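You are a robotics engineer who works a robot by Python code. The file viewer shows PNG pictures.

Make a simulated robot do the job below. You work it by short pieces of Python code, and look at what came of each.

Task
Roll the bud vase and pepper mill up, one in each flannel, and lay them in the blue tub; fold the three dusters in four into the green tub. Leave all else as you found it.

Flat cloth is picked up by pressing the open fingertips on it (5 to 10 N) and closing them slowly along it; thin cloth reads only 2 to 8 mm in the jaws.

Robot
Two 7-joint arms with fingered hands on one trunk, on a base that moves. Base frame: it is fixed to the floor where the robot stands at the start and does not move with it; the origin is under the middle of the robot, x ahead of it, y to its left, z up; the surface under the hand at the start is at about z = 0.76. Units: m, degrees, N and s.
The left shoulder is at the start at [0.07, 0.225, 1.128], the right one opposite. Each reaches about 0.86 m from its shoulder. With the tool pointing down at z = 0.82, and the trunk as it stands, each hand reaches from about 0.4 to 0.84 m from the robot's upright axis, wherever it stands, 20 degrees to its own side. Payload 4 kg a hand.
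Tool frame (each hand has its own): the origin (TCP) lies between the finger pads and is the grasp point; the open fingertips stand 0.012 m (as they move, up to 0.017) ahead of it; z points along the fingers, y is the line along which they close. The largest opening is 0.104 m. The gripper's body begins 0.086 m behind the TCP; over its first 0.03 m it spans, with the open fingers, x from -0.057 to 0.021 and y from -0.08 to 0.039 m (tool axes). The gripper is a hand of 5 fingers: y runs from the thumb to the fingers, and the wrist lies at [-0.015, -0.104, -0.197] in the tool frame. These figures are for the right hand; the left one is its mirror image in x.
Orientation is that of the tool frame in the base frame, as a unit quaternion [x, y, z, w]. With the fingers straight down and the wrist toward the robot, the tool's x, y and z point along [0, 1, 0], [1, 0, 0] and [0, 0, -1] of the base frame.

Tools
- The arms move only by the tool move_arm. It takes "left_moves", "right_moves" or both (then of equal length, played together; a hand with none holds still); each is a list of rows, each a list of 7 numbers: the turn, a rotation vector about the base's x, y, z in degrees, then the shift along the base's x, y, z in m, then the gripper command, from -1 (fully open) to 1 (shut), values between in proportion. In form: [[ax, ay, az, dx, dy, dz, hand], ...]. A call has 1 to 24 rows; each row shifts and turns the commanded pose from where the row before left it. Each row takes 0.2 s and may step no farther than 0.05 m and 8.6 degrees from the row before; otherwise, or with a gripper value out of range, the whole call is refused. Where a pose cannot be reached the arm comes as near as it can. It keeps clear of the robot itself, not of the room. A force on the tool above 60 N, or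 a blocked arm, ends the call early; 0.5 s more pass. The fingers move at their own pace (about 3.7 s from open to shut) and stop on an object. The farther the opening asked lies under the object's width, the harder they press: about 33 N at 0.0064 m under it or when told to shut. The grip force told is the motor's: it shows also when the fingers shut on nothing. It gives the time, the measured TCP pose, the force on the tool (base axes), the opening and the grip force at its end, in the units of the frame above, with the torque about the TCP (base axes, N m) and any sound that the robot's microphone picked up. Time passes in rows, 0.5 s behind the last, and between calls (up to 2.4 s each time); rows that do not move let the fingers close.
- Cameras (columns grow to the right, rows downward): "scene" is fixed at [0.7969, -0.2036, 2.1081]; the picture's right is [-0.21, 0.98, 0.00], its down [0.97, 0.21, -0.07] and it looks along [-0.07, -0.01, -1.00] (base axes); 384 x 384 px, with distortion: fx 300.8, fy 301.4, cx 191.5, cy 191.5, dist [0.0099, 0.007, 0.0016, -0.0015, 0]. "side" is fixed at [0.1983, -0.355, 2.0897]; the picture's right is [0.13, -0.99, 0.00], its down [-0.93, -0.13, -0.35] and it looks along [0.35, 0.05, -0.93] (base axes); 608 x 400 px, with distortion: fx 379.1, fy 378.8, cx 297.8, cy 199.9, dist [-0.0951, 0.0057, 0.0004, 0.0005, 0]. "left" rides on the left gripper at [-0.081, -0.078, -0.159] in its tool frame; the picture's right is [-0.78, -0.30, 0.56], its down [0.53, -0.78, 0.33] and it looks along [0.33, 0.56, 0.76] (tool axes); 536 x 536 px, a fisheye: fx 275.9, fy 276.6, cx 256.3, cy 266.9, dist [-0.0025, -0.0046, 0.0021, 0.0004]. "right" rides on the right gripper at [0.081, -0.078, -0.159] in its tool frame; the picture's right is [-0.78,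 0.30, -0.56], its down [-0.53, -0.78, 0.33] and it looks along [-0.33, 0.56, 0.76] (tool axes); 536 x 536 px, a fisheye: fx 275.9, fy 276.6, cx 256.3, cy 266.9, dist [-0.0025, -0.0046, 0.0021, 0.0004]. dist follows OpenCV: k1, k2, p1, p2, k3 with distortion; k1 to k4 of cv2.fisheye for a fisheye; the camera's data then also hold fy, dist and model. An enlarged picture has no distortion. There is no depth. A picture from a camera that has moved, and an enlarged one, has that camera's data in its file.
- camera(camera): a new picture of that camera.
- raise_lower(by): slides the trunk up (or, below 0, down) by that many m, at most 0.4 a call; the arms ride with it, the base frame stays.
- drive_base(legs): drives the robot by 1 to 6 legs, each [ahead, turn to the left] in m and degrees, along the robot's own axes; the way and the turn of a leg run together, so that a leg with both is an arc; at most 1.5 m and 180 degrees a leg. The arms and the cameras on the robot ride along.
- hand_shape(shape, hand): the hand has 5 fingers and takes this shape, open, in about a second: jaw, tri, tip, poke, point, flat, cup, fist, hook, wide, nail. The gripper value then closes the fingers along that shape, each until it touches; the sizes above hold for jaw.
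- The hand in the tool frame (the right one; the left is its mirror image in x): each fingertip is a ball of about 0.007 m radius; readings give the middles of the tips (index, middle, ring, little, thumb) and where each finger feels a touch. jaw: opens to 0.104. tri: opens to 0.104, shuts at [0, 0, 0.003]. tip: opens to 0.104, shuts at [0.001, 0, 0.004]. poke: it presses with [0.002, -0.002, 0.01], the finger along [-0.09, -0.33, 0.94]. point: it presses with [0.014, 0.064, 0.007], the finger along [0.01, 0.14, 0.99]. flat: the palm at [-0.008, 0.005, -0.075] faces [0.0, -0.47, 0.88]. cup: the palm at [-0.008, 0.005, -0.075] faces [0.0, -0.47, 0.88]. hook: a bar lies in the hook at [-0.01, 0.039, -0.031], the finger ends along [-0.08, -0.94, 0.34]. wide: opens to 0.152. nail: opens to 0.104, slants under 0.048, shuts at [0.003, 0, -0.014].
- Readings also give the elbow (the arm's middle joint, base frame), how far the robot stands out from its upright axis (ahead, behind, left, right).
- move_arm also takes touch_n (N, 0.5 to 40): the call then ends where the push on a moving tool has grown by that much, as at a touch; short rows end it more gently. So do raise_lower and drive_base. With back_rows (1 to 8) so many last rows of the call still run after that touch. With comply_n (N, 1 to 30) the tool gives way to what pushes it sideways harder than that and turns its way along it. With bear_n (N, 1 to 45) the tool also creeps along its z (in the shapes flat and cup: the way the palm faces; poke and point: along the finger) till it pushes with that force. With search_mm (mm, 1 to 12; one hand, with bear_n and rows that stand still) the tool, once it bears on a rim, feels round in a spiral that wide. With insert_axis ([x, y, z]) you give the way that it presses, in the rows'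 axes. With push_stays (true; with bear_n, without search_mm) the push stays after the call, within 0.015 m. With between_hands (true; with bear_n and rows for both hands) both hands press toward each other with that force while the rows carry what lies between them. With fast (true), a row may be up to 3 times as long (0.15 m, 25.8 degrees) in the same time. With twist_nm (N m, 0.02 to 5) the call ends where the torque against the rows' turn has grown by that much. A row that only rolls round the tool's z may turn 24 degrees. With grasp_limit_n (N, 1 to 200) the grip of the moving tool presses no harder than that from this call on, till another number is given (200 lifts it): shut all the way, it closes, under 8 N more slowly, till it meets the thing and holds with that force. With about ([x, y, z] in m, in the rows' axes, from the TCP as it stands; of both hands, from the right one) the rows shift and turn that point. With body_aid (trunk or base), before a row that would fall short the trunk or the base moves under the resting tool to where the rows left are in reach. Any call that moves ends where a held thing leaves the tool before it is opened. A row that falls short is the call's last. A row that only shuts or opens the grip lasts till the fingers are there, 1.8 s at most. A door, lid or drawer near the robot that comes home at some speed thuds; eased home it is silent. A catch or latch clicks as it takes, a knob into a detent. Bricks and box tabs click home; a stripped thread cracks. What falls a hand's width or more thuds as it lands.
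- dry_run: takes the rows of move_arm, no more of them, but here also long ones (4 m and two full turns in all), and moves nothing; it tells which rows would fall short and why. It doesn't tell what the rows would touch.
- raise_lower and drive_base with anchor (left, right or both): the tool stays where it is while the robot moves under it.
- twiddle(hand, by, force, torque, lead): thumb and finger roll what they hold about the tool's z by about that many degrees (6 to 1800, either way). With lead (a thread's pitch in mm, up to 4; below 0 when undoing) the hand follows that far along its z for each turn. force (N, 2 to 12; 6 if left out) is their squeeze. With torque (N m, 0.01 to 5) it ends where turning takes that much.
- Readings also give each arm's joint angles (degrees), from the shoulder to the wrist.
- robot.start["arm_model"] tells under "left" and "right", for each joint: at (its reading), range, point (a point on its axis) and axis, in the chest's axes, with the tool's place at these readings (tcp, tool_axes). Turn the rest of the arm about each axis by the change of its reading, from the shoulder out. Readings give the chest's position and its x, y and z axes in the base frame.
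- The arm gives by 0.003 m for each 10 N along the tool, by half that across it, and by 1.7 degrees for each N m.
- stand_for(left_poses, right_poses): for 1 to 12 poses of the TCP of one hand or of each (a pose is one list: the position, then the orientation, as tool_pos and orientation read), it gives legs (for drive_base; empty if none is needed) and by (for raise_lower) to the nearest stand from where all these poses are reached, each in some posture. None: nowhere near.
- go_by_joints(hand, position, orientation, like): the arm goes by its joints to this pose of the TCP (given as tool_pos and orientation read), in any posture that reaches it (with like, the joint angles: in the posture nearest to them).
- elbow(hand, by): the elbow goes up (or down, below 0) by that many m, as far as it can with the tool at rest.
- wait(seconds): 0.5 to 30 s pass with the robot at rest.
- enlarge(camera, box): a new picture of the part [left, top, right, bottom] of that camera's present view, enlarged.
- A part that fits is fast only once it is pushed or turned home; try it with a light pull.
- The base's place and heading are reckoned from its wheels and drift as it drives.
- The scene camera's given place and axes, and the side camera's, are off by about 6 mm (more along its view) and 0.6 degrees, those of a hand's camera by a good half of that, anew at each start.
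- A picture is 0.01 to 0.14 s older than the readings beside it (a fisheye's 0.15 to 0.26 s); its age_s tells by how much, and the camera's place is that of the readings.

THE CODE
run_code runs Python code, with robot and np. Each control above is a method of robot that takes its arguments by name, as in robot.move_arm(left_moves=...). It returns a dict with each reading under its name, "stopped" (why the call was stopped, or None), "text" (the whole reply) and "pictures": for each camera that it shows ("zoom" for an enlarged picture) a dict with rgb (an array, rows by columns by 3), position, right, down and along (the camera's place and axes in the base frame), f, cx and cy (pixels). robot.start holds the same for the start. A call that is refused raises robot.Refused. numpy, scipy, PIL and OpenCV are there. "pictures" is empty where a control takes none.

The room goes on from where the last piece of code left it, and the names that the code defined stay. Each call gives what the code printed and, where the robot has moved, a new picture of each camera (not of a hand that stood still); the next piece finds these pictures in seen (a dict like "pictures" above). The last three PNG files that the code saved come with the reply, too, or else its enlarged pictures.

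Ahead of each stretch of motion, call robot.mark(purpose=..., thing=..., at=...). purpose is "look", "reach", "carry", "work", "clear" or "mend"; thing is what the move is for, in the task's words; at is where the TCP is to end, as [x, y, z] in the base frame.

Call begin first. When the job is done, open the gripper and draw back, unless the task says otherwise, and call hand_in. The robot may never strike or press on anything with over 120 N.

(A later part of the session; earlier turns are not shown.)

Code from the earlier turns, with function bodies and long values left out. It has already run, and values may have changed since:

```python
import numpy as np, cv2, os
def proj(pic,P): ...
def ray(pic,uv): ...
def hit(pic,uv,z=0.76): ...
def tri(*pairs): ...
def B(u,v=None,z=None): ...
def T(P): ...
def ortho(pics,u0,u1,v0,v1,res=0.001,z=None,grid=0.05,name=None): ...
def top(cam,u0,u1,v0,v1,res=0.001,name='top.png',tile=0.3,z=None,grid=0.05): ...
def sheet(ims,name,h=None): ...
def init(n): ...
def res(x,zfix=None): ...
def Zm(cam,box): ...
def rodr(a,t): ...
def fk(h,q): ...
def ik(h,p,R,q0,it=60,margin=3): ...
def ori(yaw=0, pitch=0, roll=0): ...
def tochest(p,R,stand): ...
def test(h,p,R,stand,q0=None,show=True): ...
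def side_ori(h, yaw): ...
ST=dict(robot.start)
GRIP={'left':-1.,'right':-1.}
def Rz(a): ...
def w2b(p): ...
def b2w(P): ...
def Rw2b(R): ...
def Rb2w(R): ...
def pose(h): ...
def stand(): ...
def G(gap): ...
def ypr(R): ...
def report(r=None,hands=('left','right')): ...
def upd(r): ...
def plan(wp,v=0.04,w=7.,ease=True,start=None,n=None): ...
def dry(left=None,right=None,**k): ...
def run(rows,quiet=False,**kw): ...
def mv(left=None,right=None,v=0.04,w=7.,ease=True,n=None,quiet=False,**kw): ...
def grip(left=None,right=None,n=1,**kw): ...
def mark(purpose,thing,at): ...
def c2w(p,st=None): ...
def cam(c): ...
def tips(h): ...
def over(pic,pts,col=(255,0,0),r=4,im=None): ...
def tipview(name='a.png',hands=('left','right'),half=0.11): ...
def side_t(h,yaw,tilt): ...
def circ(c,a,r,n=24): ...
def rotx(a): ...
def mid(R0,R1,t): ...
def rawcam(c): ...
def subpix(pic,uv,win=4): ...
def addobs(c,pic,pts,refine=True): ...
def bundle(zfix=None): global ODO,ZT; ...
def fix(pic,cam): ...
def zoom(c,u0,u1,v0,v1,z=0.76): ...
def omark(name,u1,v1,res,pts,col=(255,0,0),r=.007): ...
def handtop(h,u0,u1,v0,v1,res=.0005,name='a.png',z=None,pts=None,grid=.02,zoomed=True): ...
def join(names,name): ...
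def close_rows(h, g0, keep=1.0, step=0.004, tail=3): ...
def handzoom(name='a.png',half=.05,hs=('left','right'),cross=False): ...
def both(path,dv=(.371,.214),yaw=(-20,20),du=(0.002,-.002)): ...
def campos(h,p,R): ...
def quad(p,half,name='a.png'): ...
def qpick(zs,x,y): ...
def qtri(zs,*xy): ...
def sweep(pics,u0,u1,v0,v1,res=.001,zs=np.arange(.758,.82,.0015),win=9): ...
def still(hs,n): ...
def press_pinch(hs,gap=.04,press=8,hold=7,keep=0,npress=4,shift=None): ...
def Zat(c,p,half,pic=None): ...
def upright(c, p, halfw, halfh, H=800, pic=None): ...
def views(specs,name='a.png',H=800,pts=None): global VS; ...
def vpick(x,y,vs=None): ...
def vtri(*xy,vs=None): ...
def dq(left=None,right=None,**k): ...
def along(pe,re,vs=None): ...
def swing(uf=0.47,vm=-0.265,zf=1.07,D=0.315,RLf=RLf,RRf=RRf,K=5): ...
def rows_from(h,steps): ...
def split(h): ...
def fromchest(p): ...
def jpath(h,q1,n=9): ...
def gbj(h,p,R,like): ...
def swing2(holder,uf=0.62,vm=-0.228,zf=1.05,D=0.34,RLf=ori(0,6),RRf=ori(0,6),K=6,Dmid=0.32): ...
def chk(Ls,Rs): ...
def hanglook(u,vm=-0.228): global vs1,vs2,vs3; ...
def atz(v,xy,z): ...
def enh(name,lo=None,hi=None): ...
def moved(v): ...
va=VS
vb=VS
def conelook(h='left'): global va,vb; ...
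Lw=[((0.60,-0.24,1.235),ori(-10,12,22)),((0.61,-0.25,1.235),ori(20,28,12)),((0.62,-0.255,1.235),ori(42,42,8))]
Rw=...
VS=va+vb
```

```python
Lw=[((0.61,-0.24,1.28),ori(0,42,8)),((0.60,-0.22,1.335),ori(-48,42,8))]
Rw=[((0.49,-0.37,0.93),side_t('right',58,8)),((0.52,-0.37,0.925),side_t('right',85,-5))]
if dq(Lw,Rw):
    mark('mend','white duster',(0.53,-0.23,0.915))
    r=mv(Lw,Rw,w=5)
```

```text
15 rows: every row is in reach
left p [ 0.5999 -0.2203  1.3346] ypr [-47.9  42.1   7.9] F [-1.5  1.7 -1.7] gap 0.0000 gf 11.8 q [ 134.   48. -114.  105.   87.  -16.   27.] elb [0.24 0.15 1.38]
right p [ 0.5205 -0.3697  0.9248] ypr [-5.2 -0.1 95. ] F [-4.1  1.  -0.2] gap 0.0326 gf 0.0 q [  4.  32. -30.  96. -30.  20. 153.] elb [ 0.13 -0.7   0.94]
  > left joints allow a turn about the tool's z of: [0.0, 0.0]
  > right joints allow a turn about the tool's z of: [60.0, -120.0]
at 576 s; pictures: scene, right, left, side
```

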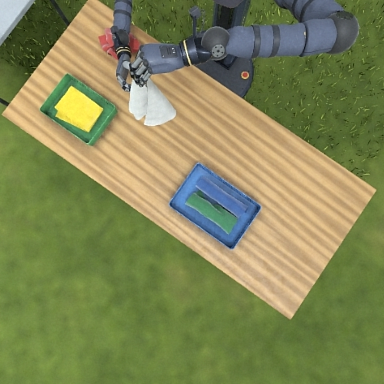

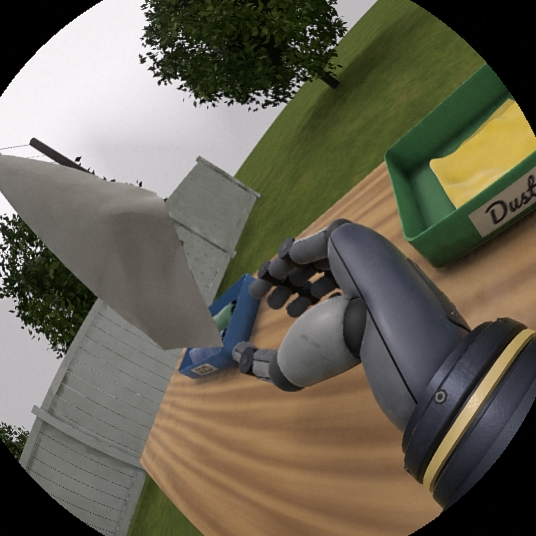

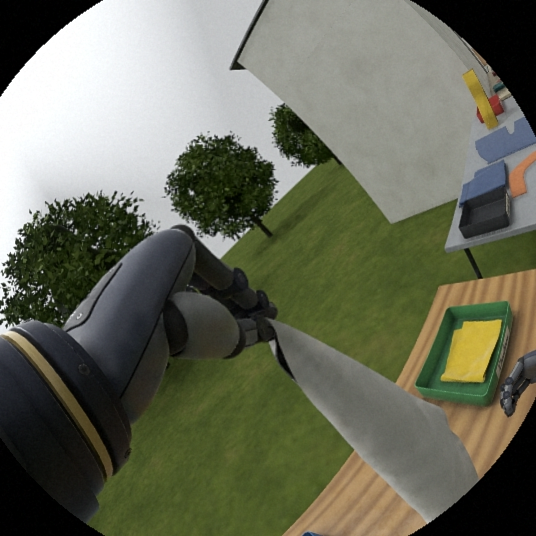

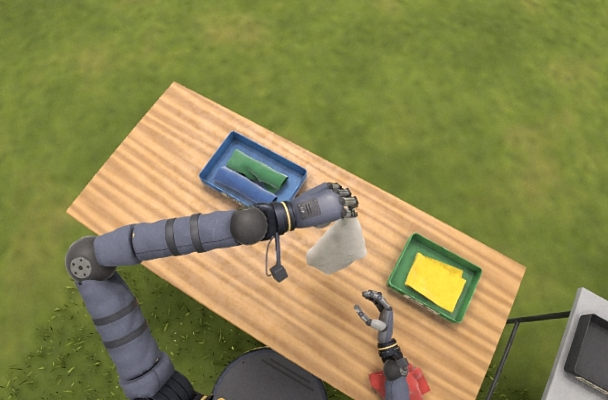

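```python
c=np.array([0.54,-0.23,0.94])
views([('right',c,0.09,0.09),('side',c,0.10,0.10)],'a.png',H=750); va=VS
views([('left',c,0.10,0.10),('scene',c,0.12,0.10)],'b.png',H=700); vb=VS
```

```text
[750, 749]
[700, 840]
at 578 s; pictures: a.png, b.png
```

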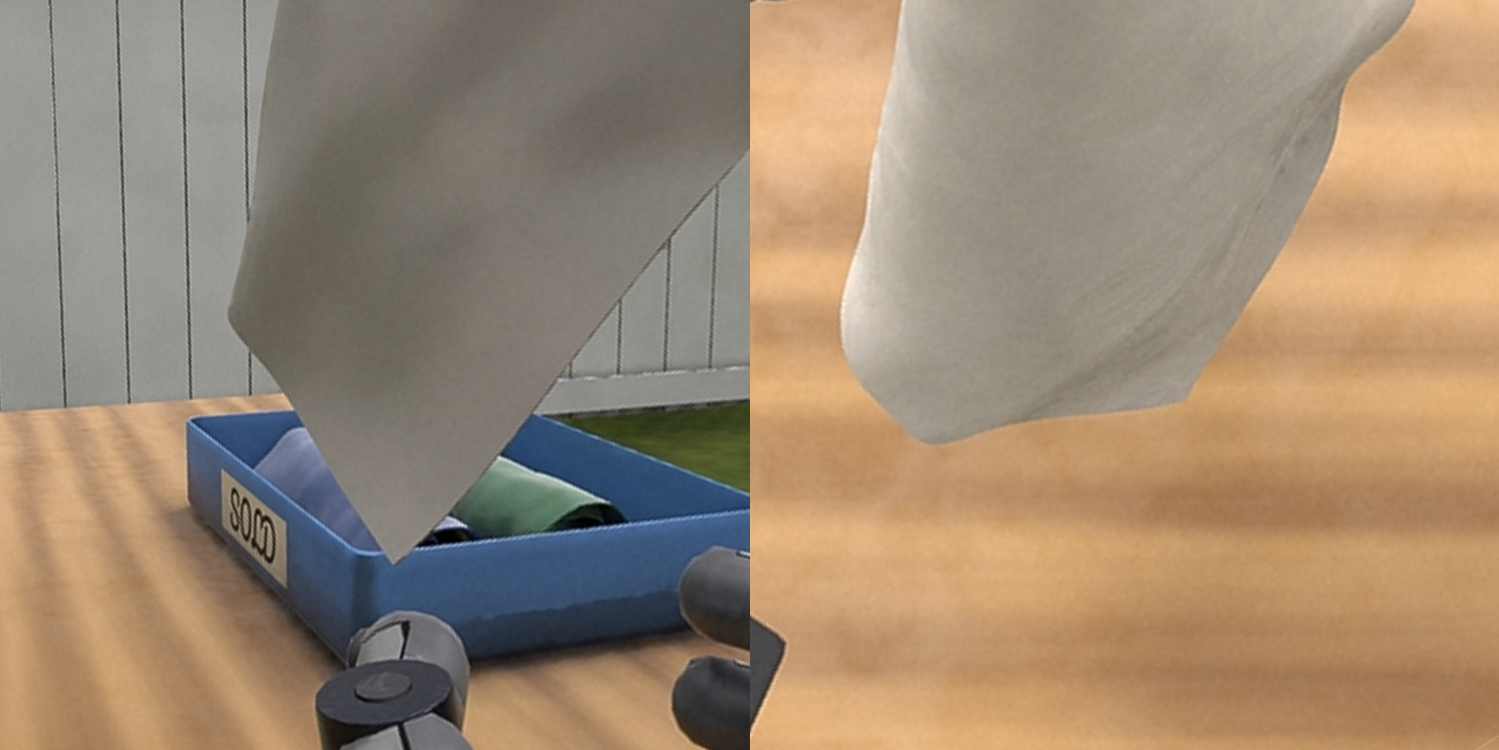

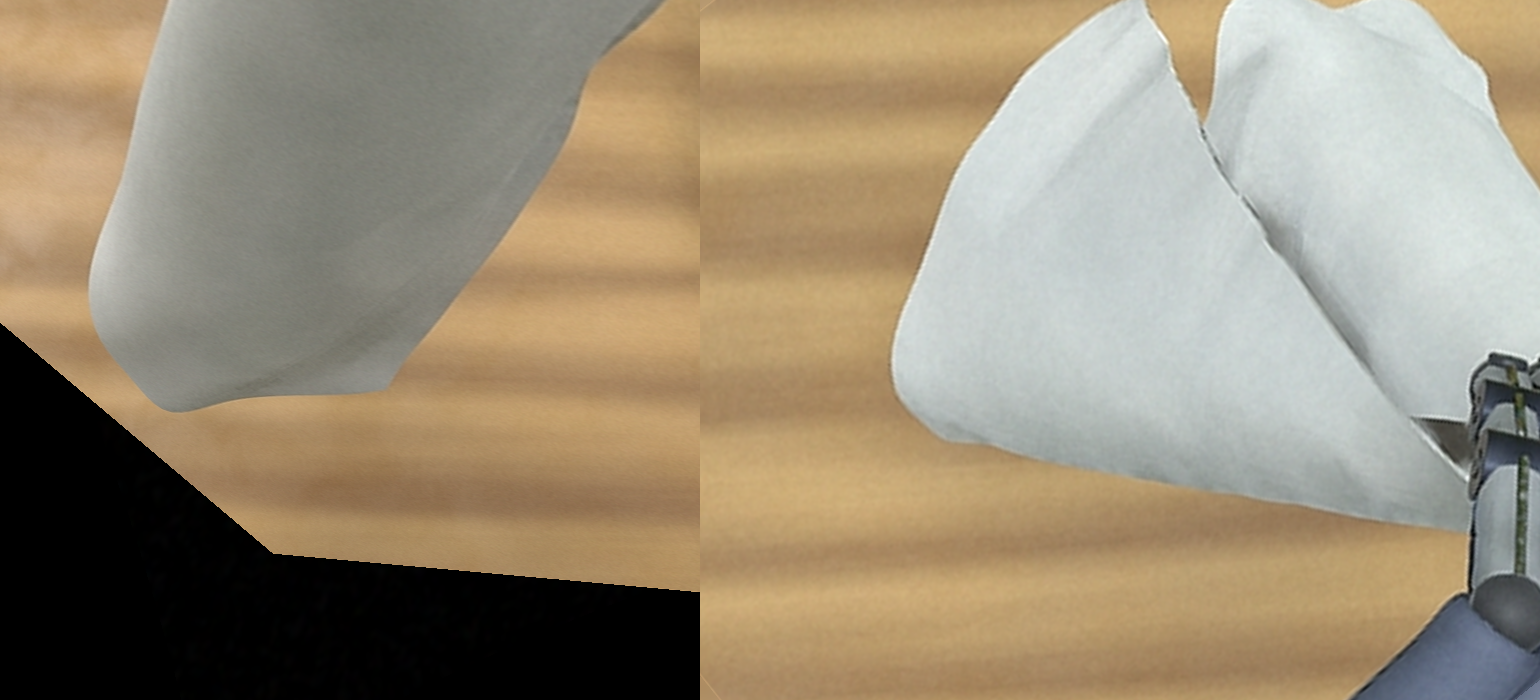

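```python
VS=va+vb; o=1499
C1=vtri((393,564),(1188,400),(o+388,389))
print('short'); Ps=along([(360,510),(320,446),(275,375),(240,335)],[(1188,400),(1140,408),(1080,414),(1020,424),(970,437),(935,444),(900,428),(860,385),(842,335)])
print('long'); Pl=along([(430,528),(480,473),(540,403),(620,300),(700,205)],[(1188,400),(1197,378),(1225,340),(1260,280),(1300,215),(1330,150),(1342,90),(1380,48)])
```

```text
[ 0.5395 -0.2469  0.8981] [0.0013 0.0013 0.0005]
short
(360, 510) [ 0.5366 -0.2292  0.9066] [0.0001 0.0001]
(320, 446) [ 0.5322 -0.2118  0.9193] [0. 0.]
(275, 375) [ 0.5257 -0.1948  0.9353] [0. 0.]
(240, 335) [ 0.5206 -0.1799  0.9442] [0.0001 0.0001]
long
(430, 528) [ 0.5462 -0.25    0.9067] [0.0001 0.0001]
(480, 473) [ 0.5548 -0.258   0.9208] [0.0001 0.0001]
(540, 403) [ 0.5658 -0.2663  0.9377] [0.0003 0.0003]
(620, 300) [ 0.5786 -0.2768  0.9612] [0. 0.]
(700, 205) [ 0.5926 -0.2846  0.9816] [0. 0.]
at 578 s; pictures: none, as the robot has not moved
```

```python
l=Pl[2]-C1; l/=np.linalg.norm(l); s=Ps[1]-C1; s/=np.linalg.norm(s)
x=l; z=s-(s@l)*l; z/=np.linalg.norm(z); Rid=np.stack([x,np.cross(z,x),z],1); print(np.round(Rid,2),l@s)
gp=C1+0.018*l+0.019*z
Rt=mid(side_t('right',95,-5),Rid,0.7); tg=gp-0.004*Rt[:,2]
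d=0.9*z-0.42*l; d/=np.linalg.norm(d); print(np.round(d,2))
Rw=[(tg-0.06*d,Rt,G(0.028)),(tg,Rt,G(0.028))]
q=ST['right_joint angles']
for w_ in Rw: q,_,_=test('right',w_[0],w_[1],stand(),q)
if dq(right=Rw):
    r=mv(right=Rw,v=0.016)
    views([('right',tg,0.045,0.045),('side',tg,0.06,0.06)],'a.png',H=700); va=VS
```

```text
[[ 0.51  0.84 -0.17]
 [-0.38  0.39  0.84]
 [ 0.77 -0.37  0.52]] -0.016604665897723265
[-0.37  0.92  0.15]
right [ 0.568 -0.297  0.912] err 0.000 mar 32 [ 48.  29. -91.  65.  35.  46. 140.] elbow [ 0.29 -0.37  1.03] wrist [ 0.49 -0.21  0.85]
right [ 0.546 -0.241  0.92 ] err 0.000 mar 43 [ 50.  26. -95.  70.  47.  41. 129.] elbow [ 0.3  -0.35  1.03] wrist [ 0.47 -0.15  0.86]
8 rows: every row is in reach
right p [ 0.5459 -0.2413  0.9209] ypr [ 17.9 -16.  114.3] F [-5.3 -0.4 -0.8] gap 0.0262 gf 0.1 q [ 31.  22. -60.  70.  -3.  34. 158.] elb [ 0.26 -0.63  0.96]
  > right joints allow a turn about the tool's z of: [30.0, -60.0]
[700, 700]
at 580 s; pictures: scene, right, side, a.png
```

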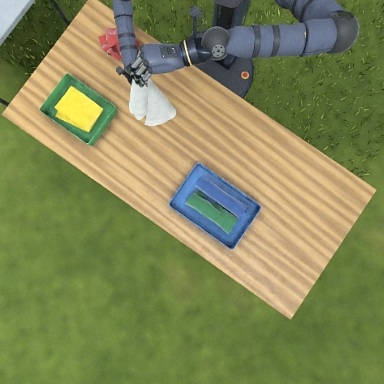

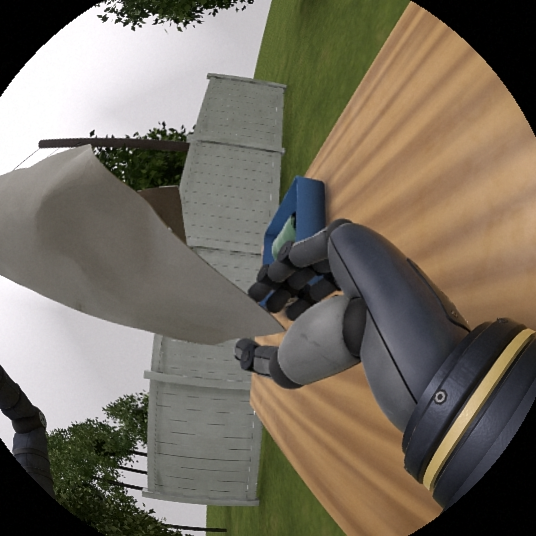

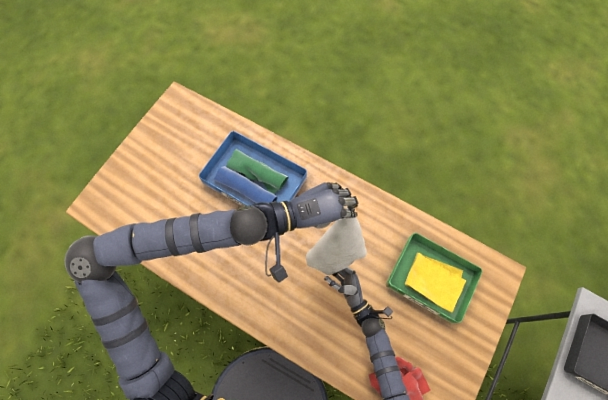

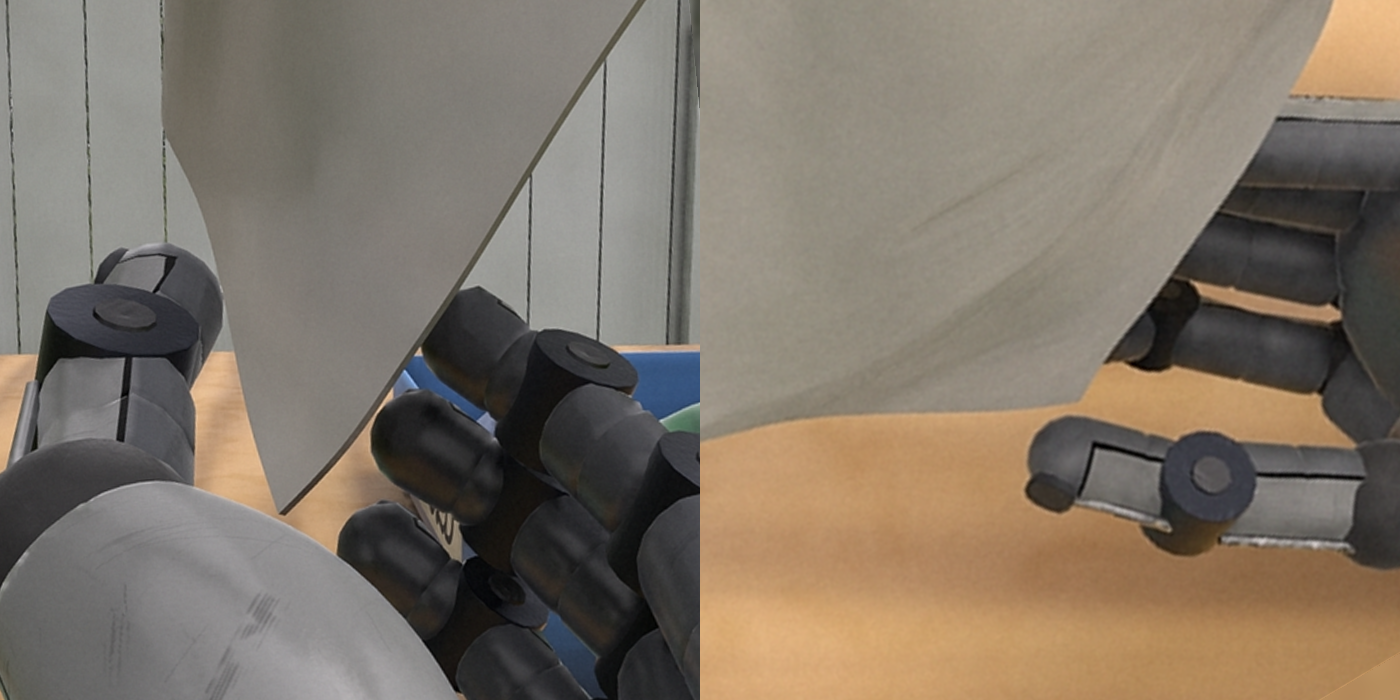

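```python
print(pose('left'), pose('right'))
import inspect
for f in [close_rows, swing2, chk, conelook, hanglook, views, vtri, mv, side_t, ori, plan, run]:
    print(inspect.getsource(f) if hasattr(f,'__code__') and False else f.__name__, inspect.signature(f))
robot.camera(camera='right'); robot.camera(camera='left')
```

```text
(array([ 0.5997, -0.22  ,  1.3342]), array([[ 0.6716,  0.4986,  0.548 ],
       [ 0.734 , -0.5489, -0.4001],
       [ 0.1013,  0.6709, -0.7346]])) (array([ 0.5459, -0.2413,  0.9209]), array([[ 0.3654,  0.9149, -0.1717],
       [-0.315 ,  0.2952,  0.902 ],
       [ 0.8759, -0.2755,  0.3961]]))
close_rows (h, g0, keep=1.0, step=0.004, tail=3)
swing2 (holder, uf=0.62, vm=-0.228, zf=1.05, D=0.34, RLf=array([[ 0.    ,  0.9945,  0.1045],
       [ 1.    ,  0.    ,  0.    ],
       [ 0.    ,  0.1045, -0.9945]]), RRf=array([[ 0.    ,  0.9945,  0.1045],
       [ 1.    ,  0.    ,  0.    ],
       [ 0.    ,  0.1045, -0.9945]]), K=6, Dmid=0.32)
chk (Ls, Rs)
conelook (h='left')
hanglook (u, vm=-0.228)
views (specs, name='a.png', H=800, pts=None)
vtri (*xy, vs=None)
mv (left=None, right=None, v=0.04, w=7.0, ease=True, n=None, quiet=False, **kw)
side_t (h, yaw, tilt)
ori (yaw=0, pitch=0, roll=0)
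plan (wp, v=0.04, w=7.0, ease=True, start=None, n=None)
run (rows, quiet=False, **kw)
at 580 s; pictures: none, as the robot has not moved
```

```python
from PIL import Image
r=robot.camera(camera='right'); Image.fromarray(r['pictures']['right']['rgb']).resize((1072,1072)).save('r.png')
r=robot.camera(camera='side'); Image.fromarray(r['pictures']['side']['rgb']).resize((1216,800)).save('s.png')
r=robot.camera(camera='left'); Image.fromarray(r['pictures']['left']['rgb']).resize((1072,1072)).save('l.png')
```

```text
at 580 s; pictures: r.png, s.png, l.png
```

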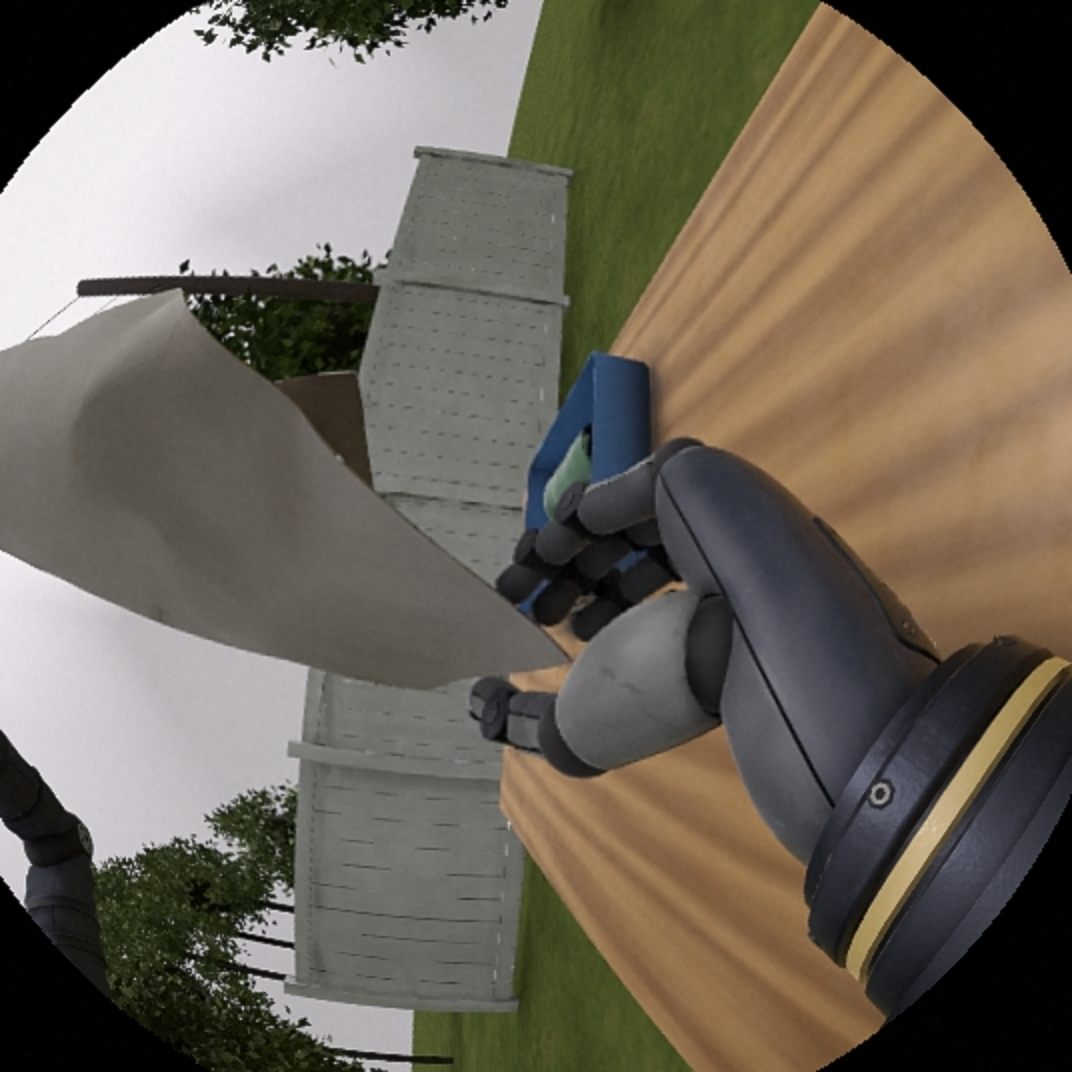

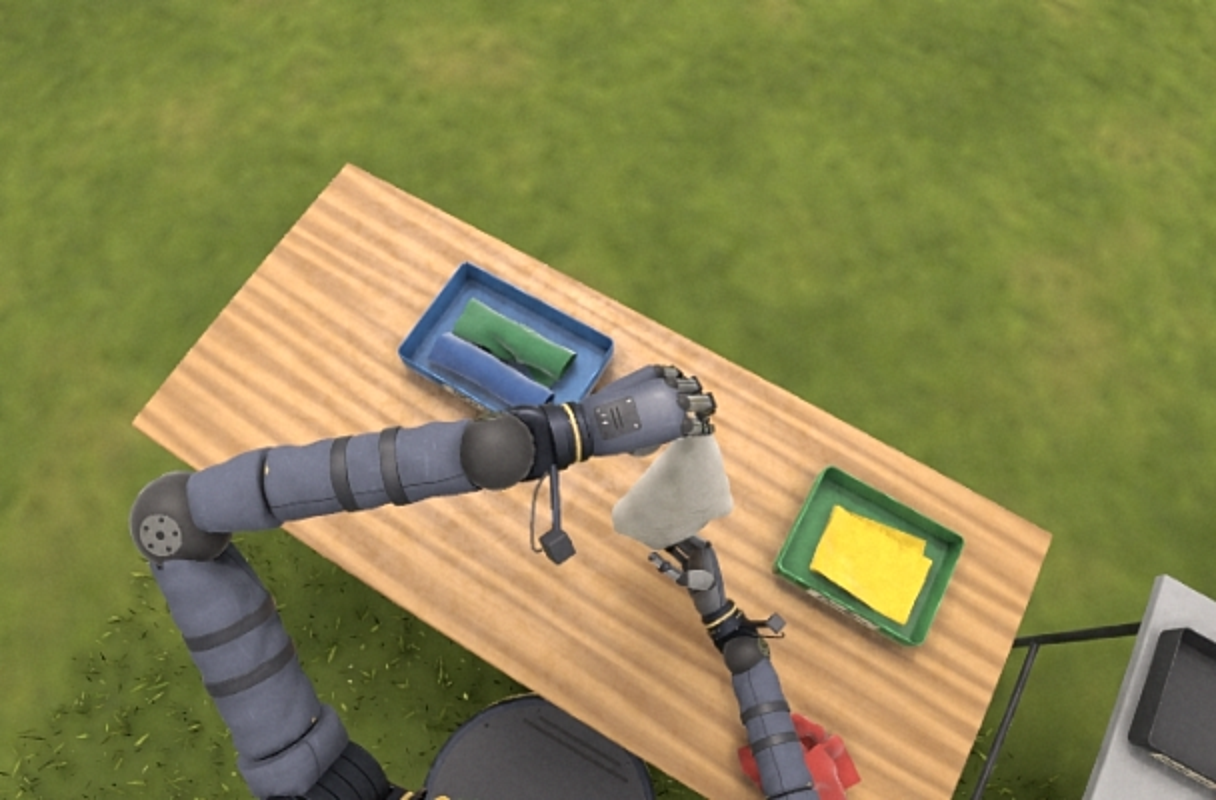

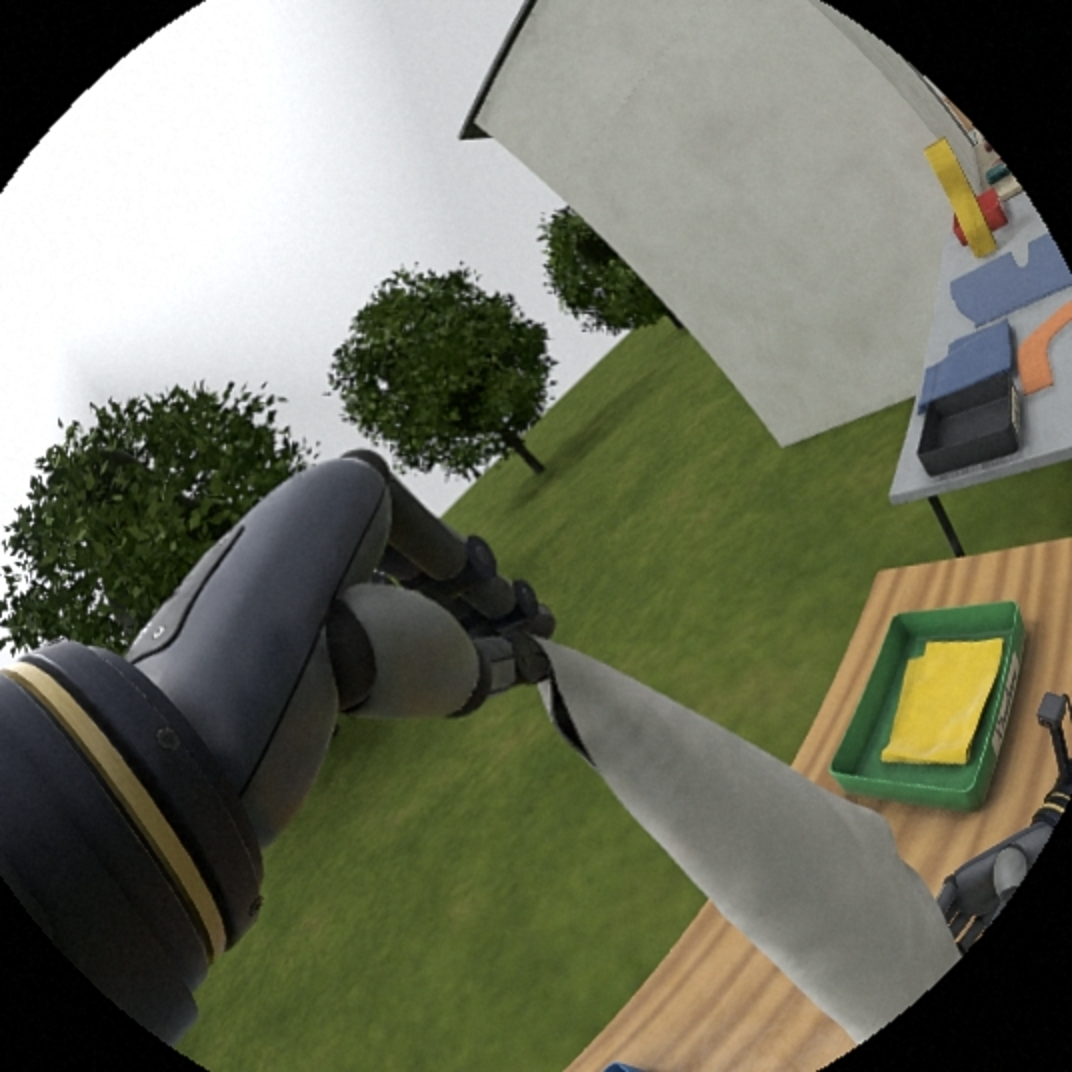

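```python
mark('reach','white duster',pose('right')[0])
r=run({'right':close_rows('right',0.028,keep=0,step=.004)},grasp_limit_n=12)
```

```text
right p [ 0.5459 -0.2417  0.9207] ypr [ 17.9 -16.  114.3] F [-5.2 -0.5 -0.9] gap 0.0000 gf 12.1 q [ 31.  22. -60.  70.  -3.  34. 158.] elb [ 0.26 -0.63  0.96]
  > right joints allow a turn about the tool's z of: [30.0, -60.0]
at 584 s; pictures: scene, right, side
```

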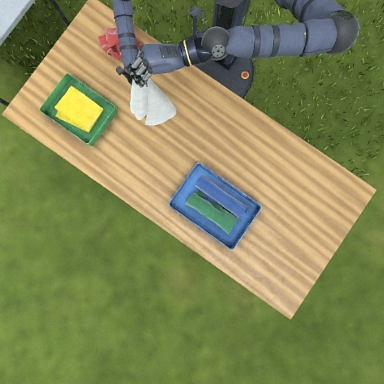

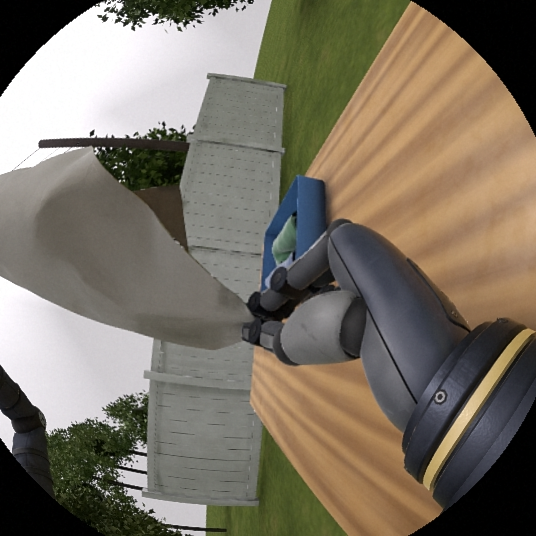

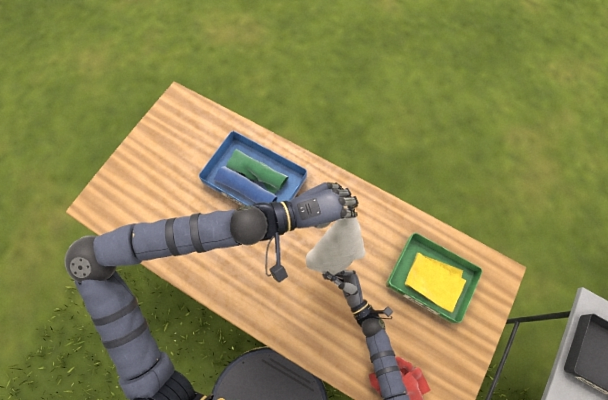

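```python
pL,RL=pose('left'); pR,RR=pose('right')
RLf=side_t('left',-90,15); RRf=ori(80,30,0)
Lp=[(0.605,-0.12,1.29),(0.595,-0.05,1.20),(0.575,-0.03,1.09),(0.55,-0.055,1.0),(0.525,-0.085,0.945)]
Rp=[(0.55,-0.31,0.965),(0.56,-0.355,1.03),(0.575,-0.365,1.11),(0.59,-0.335,1.185),(0.60,-0.285,1.235)]
Ls=[(np.array(p),mid(RL,RLf,(i+1)/5),1) for i,p in enumerate(Lp)]
Rs=[(np.array(p),mid(RR,RRf,(i+1)/5),1) for i,p in enumerate(Rp)]
for (a,Ra,_),(b,Rb,_) in zip([(pL,RL,1)]+Ls,[(pR,RR,1)]+Rs):
    d=b-a; D=np.linalg.norm(d); d/=D
    ya=Ra[:,1]-d*(Ra[:,1]@d); yb=-Rb[:,1]+d*(Rb[:,1]@d)
    tw=np.degrees(np.arctan2(np.cross(ya,yb)@d,ya@yb))
    print(round(D,3),'tw',round(tw),'dirL',(Ra.T@d).round(2),'dirR',(Rb.T@-d).round(2),'cams',campos('left',a,Ra).round(2) if True else 0,campos('right',b,Rb).round(2))
print(GRIP)
print(dq(Ls,Rs))
```

```text
0.418 tw 107 dirL [-0.23 -0.7   0.68] dirR [ 0.9  -0.14  0.42] cams [ 0.42 -0.17  1.39] [ 0.53 -0.43  0.95]
0.38 tw 114 dirL [-0.3  -0.44  0.85] dirR [0.79 0.32 0.52] cams [ 0.44 -0.06  1.37] [ 0.53 -0.49  1.02]
0.351 tw 144 dirL [-0.43 -0.12  0.89] dirR [0.47 0.61 0.64] cams [0.45 0.02 1.31] [ 0.53 -0.53  1.12]
0.336 tw -166 dirL [-0.63  0.16  0.76] dirR [0.13 0.56 0.82] cams [0.45 0.06 1.21] [ 0.52 -0.52  1.21]
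0.338 tw -127 dirL [-0.82  0.27  0.51] dirR [0.07 0.26 0.96] cams [0.45 0.06 1.12] [ 0.51 -0.48  1.29]
0.36 tw -99 dirL [-0.92  0.21  0.33] dirR [0.3  0.04 0.95] cams [0.45 0.05 1.06] [ 0.49 -0.42  1.33]
{'left': 1.0, 'right': 1.0}
20 rows: every row is in reach
True
at 584 s; pictures: scene, side
```

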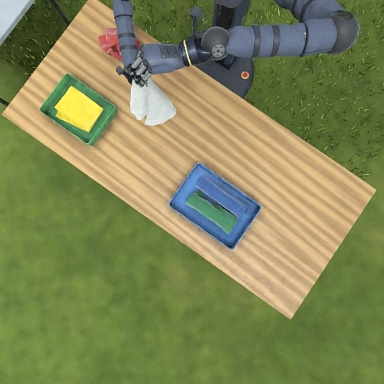

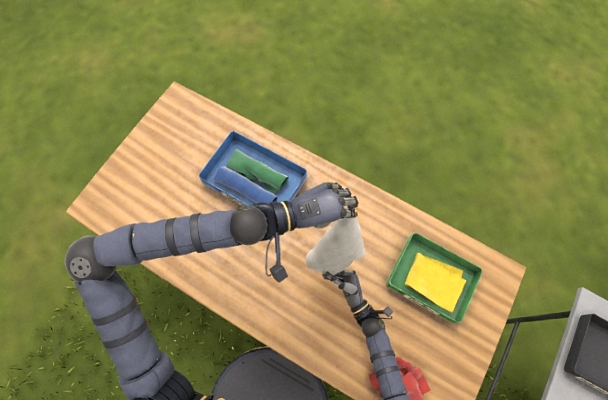

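```python
Rp=[(0.55,-0.31,0.965),(0.565,-0.355,1.035),(0.585,-0.365,1.12),(0.60,-0.34,1.195),(0.61,-0.305,1.235)]
Ro=[(20,-14,95),(24,-10,72),(30,-4,48),(38,6,26),(48,18,10)]
Lp=[(0.605,-0.12,1.295),(0.60,-0.05,1.215),(0.585,-0.03,1.11),(0.57,-0.055,1.02),(0.555,-0.095,0.96)]
Ls=[(np.array(p),mid(RL,RLf,t),1) for t,p in zip([.1,.25,.45,.65,.85],Lp)]
Rs=[(np.array(p),ori(*o),1) for o,p in zip(Ro,Rp)]
for (a,Ra,_),(b,Rb,_) in zip([(pL,RL,1)]+Ls,[(pR,RR,1)]+Rs):
    d=b-a; D=np.linalg.norm(d); d/=D
    ya=Ra[:,1]-d*(Ra[:,1]@d); yb=-Rb[:,1]+d*(Rb[:,1]@d)
    tw=np.degrees(np.arctan2(np.cross(ya,yb)@d,ya@yb))
    print(round(D,3),'tw',round(tw),'dirL',(Ra.T@d).round(2),'dirR',(Rb.T@-d).round(2),'cams',campos('left',a,Ra).round(2),campos('right',b,Rb).round(2))
print(dq(Ls+[(np.array((0.52,-0.07,0.935)),RLf,0)],Rs+[(np.array((0.605,-0.285,1.235)),RRf,1)]))
q=None
for p,R,_ in Rs+[(np.array((0.605,-0.285,1.235)),RRf,1)]:
    print(test('right',p,R,stand(),np.array([31,22,-60,70,-3,34,158.])))
```

```text
0.418 tw 107 dirL [-0.23 -0.7   0.68] dirR [ 0.9  -0.14  0.42] cams [ 0.42 -0.17  1.39] [ 0.53 -0.43  0.95]
0.385 tw 101 dirL [-0.42 -0.42  0.8 ] dirR [0.87 0.09 0.49] cams [ 0.43 -0.07  1.37] [ 0.55 -0.49  1.05]
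0.356 tw 112 dirL [-0.56 -0.07  0.83] dirR [0.78 0.34 0.53] cams [0.44 0.01 1.31] [ 0.57 -0.49  1.17]
0.335 tw 145 dirL [-0.69  0.24  0.68] dirR [0.58 0.5  0.64] cams [0.44 0.04 1.22] [ 0.56 -0.45  1.29]
0.336 tw -169 dirL [-0.83  0.36  0.42] dirR [0.4  0.4  0.83] cams [0.45 0.04 1.14] [ 0.52 -0.4   1.36]
0.35 tw -136 dirL [-0.92  0.3   0.24] dirR [0.36 0.08 0.93] cams [0.46 0.02 1.08] [ 0.49 -0.36  1.37]
23 rows: every row is in reach
True
right [ 0.55  -0.31   0.965] err 0.000 mar 34 [  69.   40. -107.   83.   34.   34.  138.] elbow [ 0.31 -0.42  1.13] wrist [ 0.5  -0.24  0.96]
(array([  68.7058,   40.0809, -106.9416,   82.7536,   34.2345,   34.0528,
        138.4055]), np.float64(8.570875470676842e-16), np.float64(33.594462478552856))
right [ 0.565 -0.355  1.035] err 0.000 mar 19 [  99.   42. -128.   87.   19.   34.  152.] elbow [ 0.32 -0.44  1.26] wrist [ 0.54 -0.28  1.1 ]
(array([  98.9122,   42.2958, -127.5375,   87.3415,   18.7179,   33.9137,
        151.8392]), np.float64(1.1999053452472754e-15), np.float64(19.462522362377328))
right [ 0.585 -0.365  1.12 ] err 0.000 mar 9 [ 122.   35. -138.   86.    3.   37.  162.] elbow [ 0.31 -0.4   1.36] wrist [ 0.56 -0.26  1.25]
(array([ 121.8153,   34.6762, -138.1686,   85.7217,    2.8873,   37.4561,
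        161.5808]), np.float64(5.823413548698315e-16), np.float64(8.831371769112565))
right [ 0.6   -0.34   1.195] err 0.000 mar 8 [ 134.   27. -139.   85.   -7.   35.  161.] elbow [ 0.3  -0.36  1.43] wrist [ 0.55 -0.2   1.35]
(array([ 134.4102,   26.5979, -139.1464,   85.0707,   -7.1993,   34.9573,
        160.6859]), np.float64(6.475884772578145e-16), np.float64(7.853571334301904))
right [ 0.61  -0.305  1.235] err 0.000 mar 10 [ 139.   24. -137.   88.   -9.   25.  150.] elbow [ 0.28 -0.34  1.45] wrist [ 0.53 -0.16  1.39]
(array([ 138.7353,   23.558 , -137.0068,   88.0466,   -9.2518,   24.574 ,
        149.9764]), np.float64(9.180510817475636e-16), np.float64(9.993230600053948))
right [ 0.605 -0.285  1.235] err 0.000 mar 41 [105.  33. -92.  78. -34.  45. 131.] elbow [ 0.35 -0.39  1.3 ] wrist [ 0.57 -0.18  1.35]
(array([105.3729,  33.2078, -92.2272,  78.4753, -34.2786,  44.6552,
       131.4086]), np.float64(7.777293517641311e-16), np.float64(40.591427088051745))
at 584 s; pictures: scene, side
```

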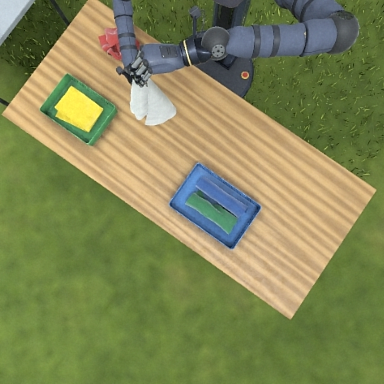

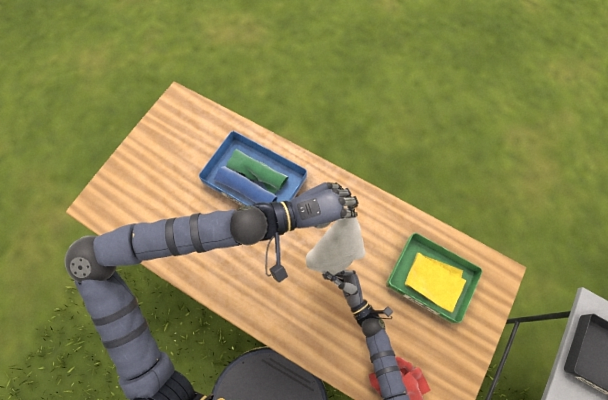

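```python
mark('work','white duster',Rs[-1][0])
r=mv(left=Ls,right=Rs,v=0.028,w=6)
```

```text
left p [ 0.5549 -0.0946  0.9601] ypr [ -2.    9.2 -66.1] F [-4.7  0.8 -1.9] gap 0.0000 gf 11.8 q [ 32.  61. -51.  92. 151. -26. -25.] elb [0.16 0.2  1.09]
right p [ 0.6097 -0.3046  1.2348] ypr [48.  17.8 10.3] F [-1.3 -1.2 -0.9] gap 0.0000 gf 12.0 q [ 134.   27. -129.   88.  -26.   27.  162.] elb [ 0.31 -0.66  1.43]
  > left joints allow a turn about the tool's z of: [100.0, -180.0]
  > right joints allow a turn about the tool's z of: [10.0, -90.0]
at 589 s; pictures: scene, right, left, side
```

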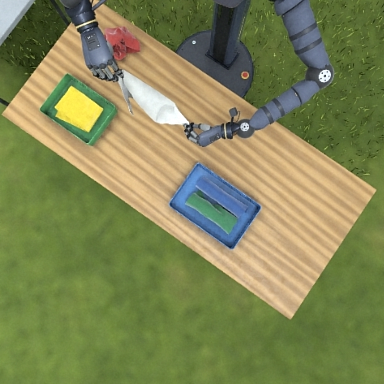

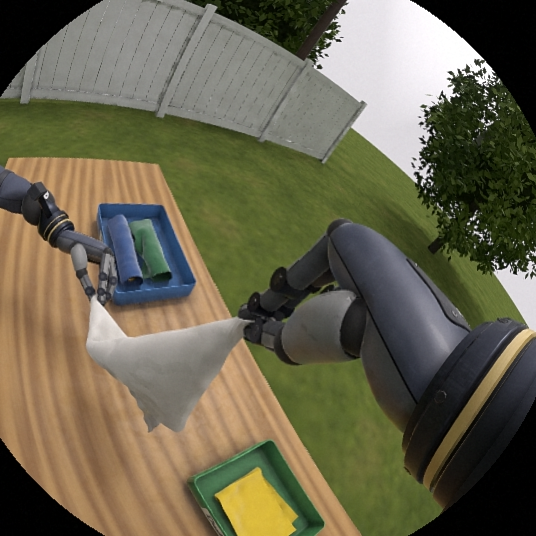

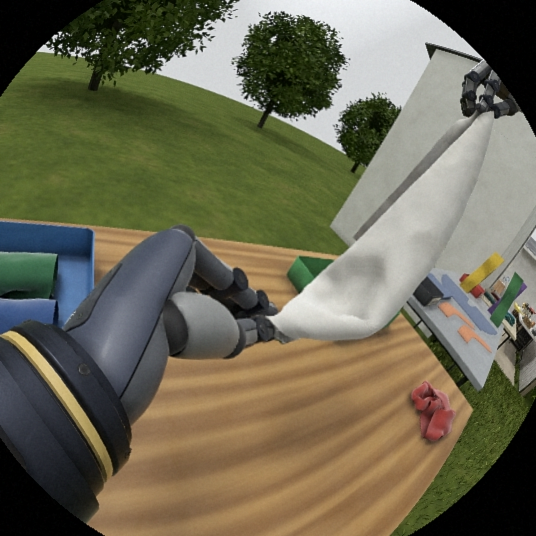

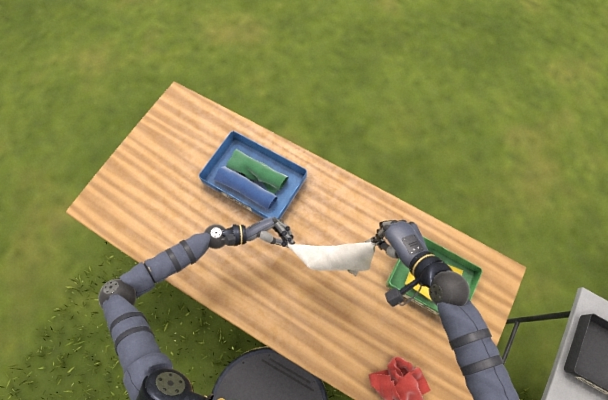

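```python
c=(0.58,-0.24,1.06)
views([('right',c,0.22,0.22),('left',c,0.22,0.22)],'a.png',H=800); VS1=list(VS)
views([('side',c,0.2,0.2),('scene',c,0.2,0.2)],'b.png',H=800); VS2=list(VS)
```

```text
[800, 800]
[800, 800]
at 591 s; pictures: a.png, b.png
```

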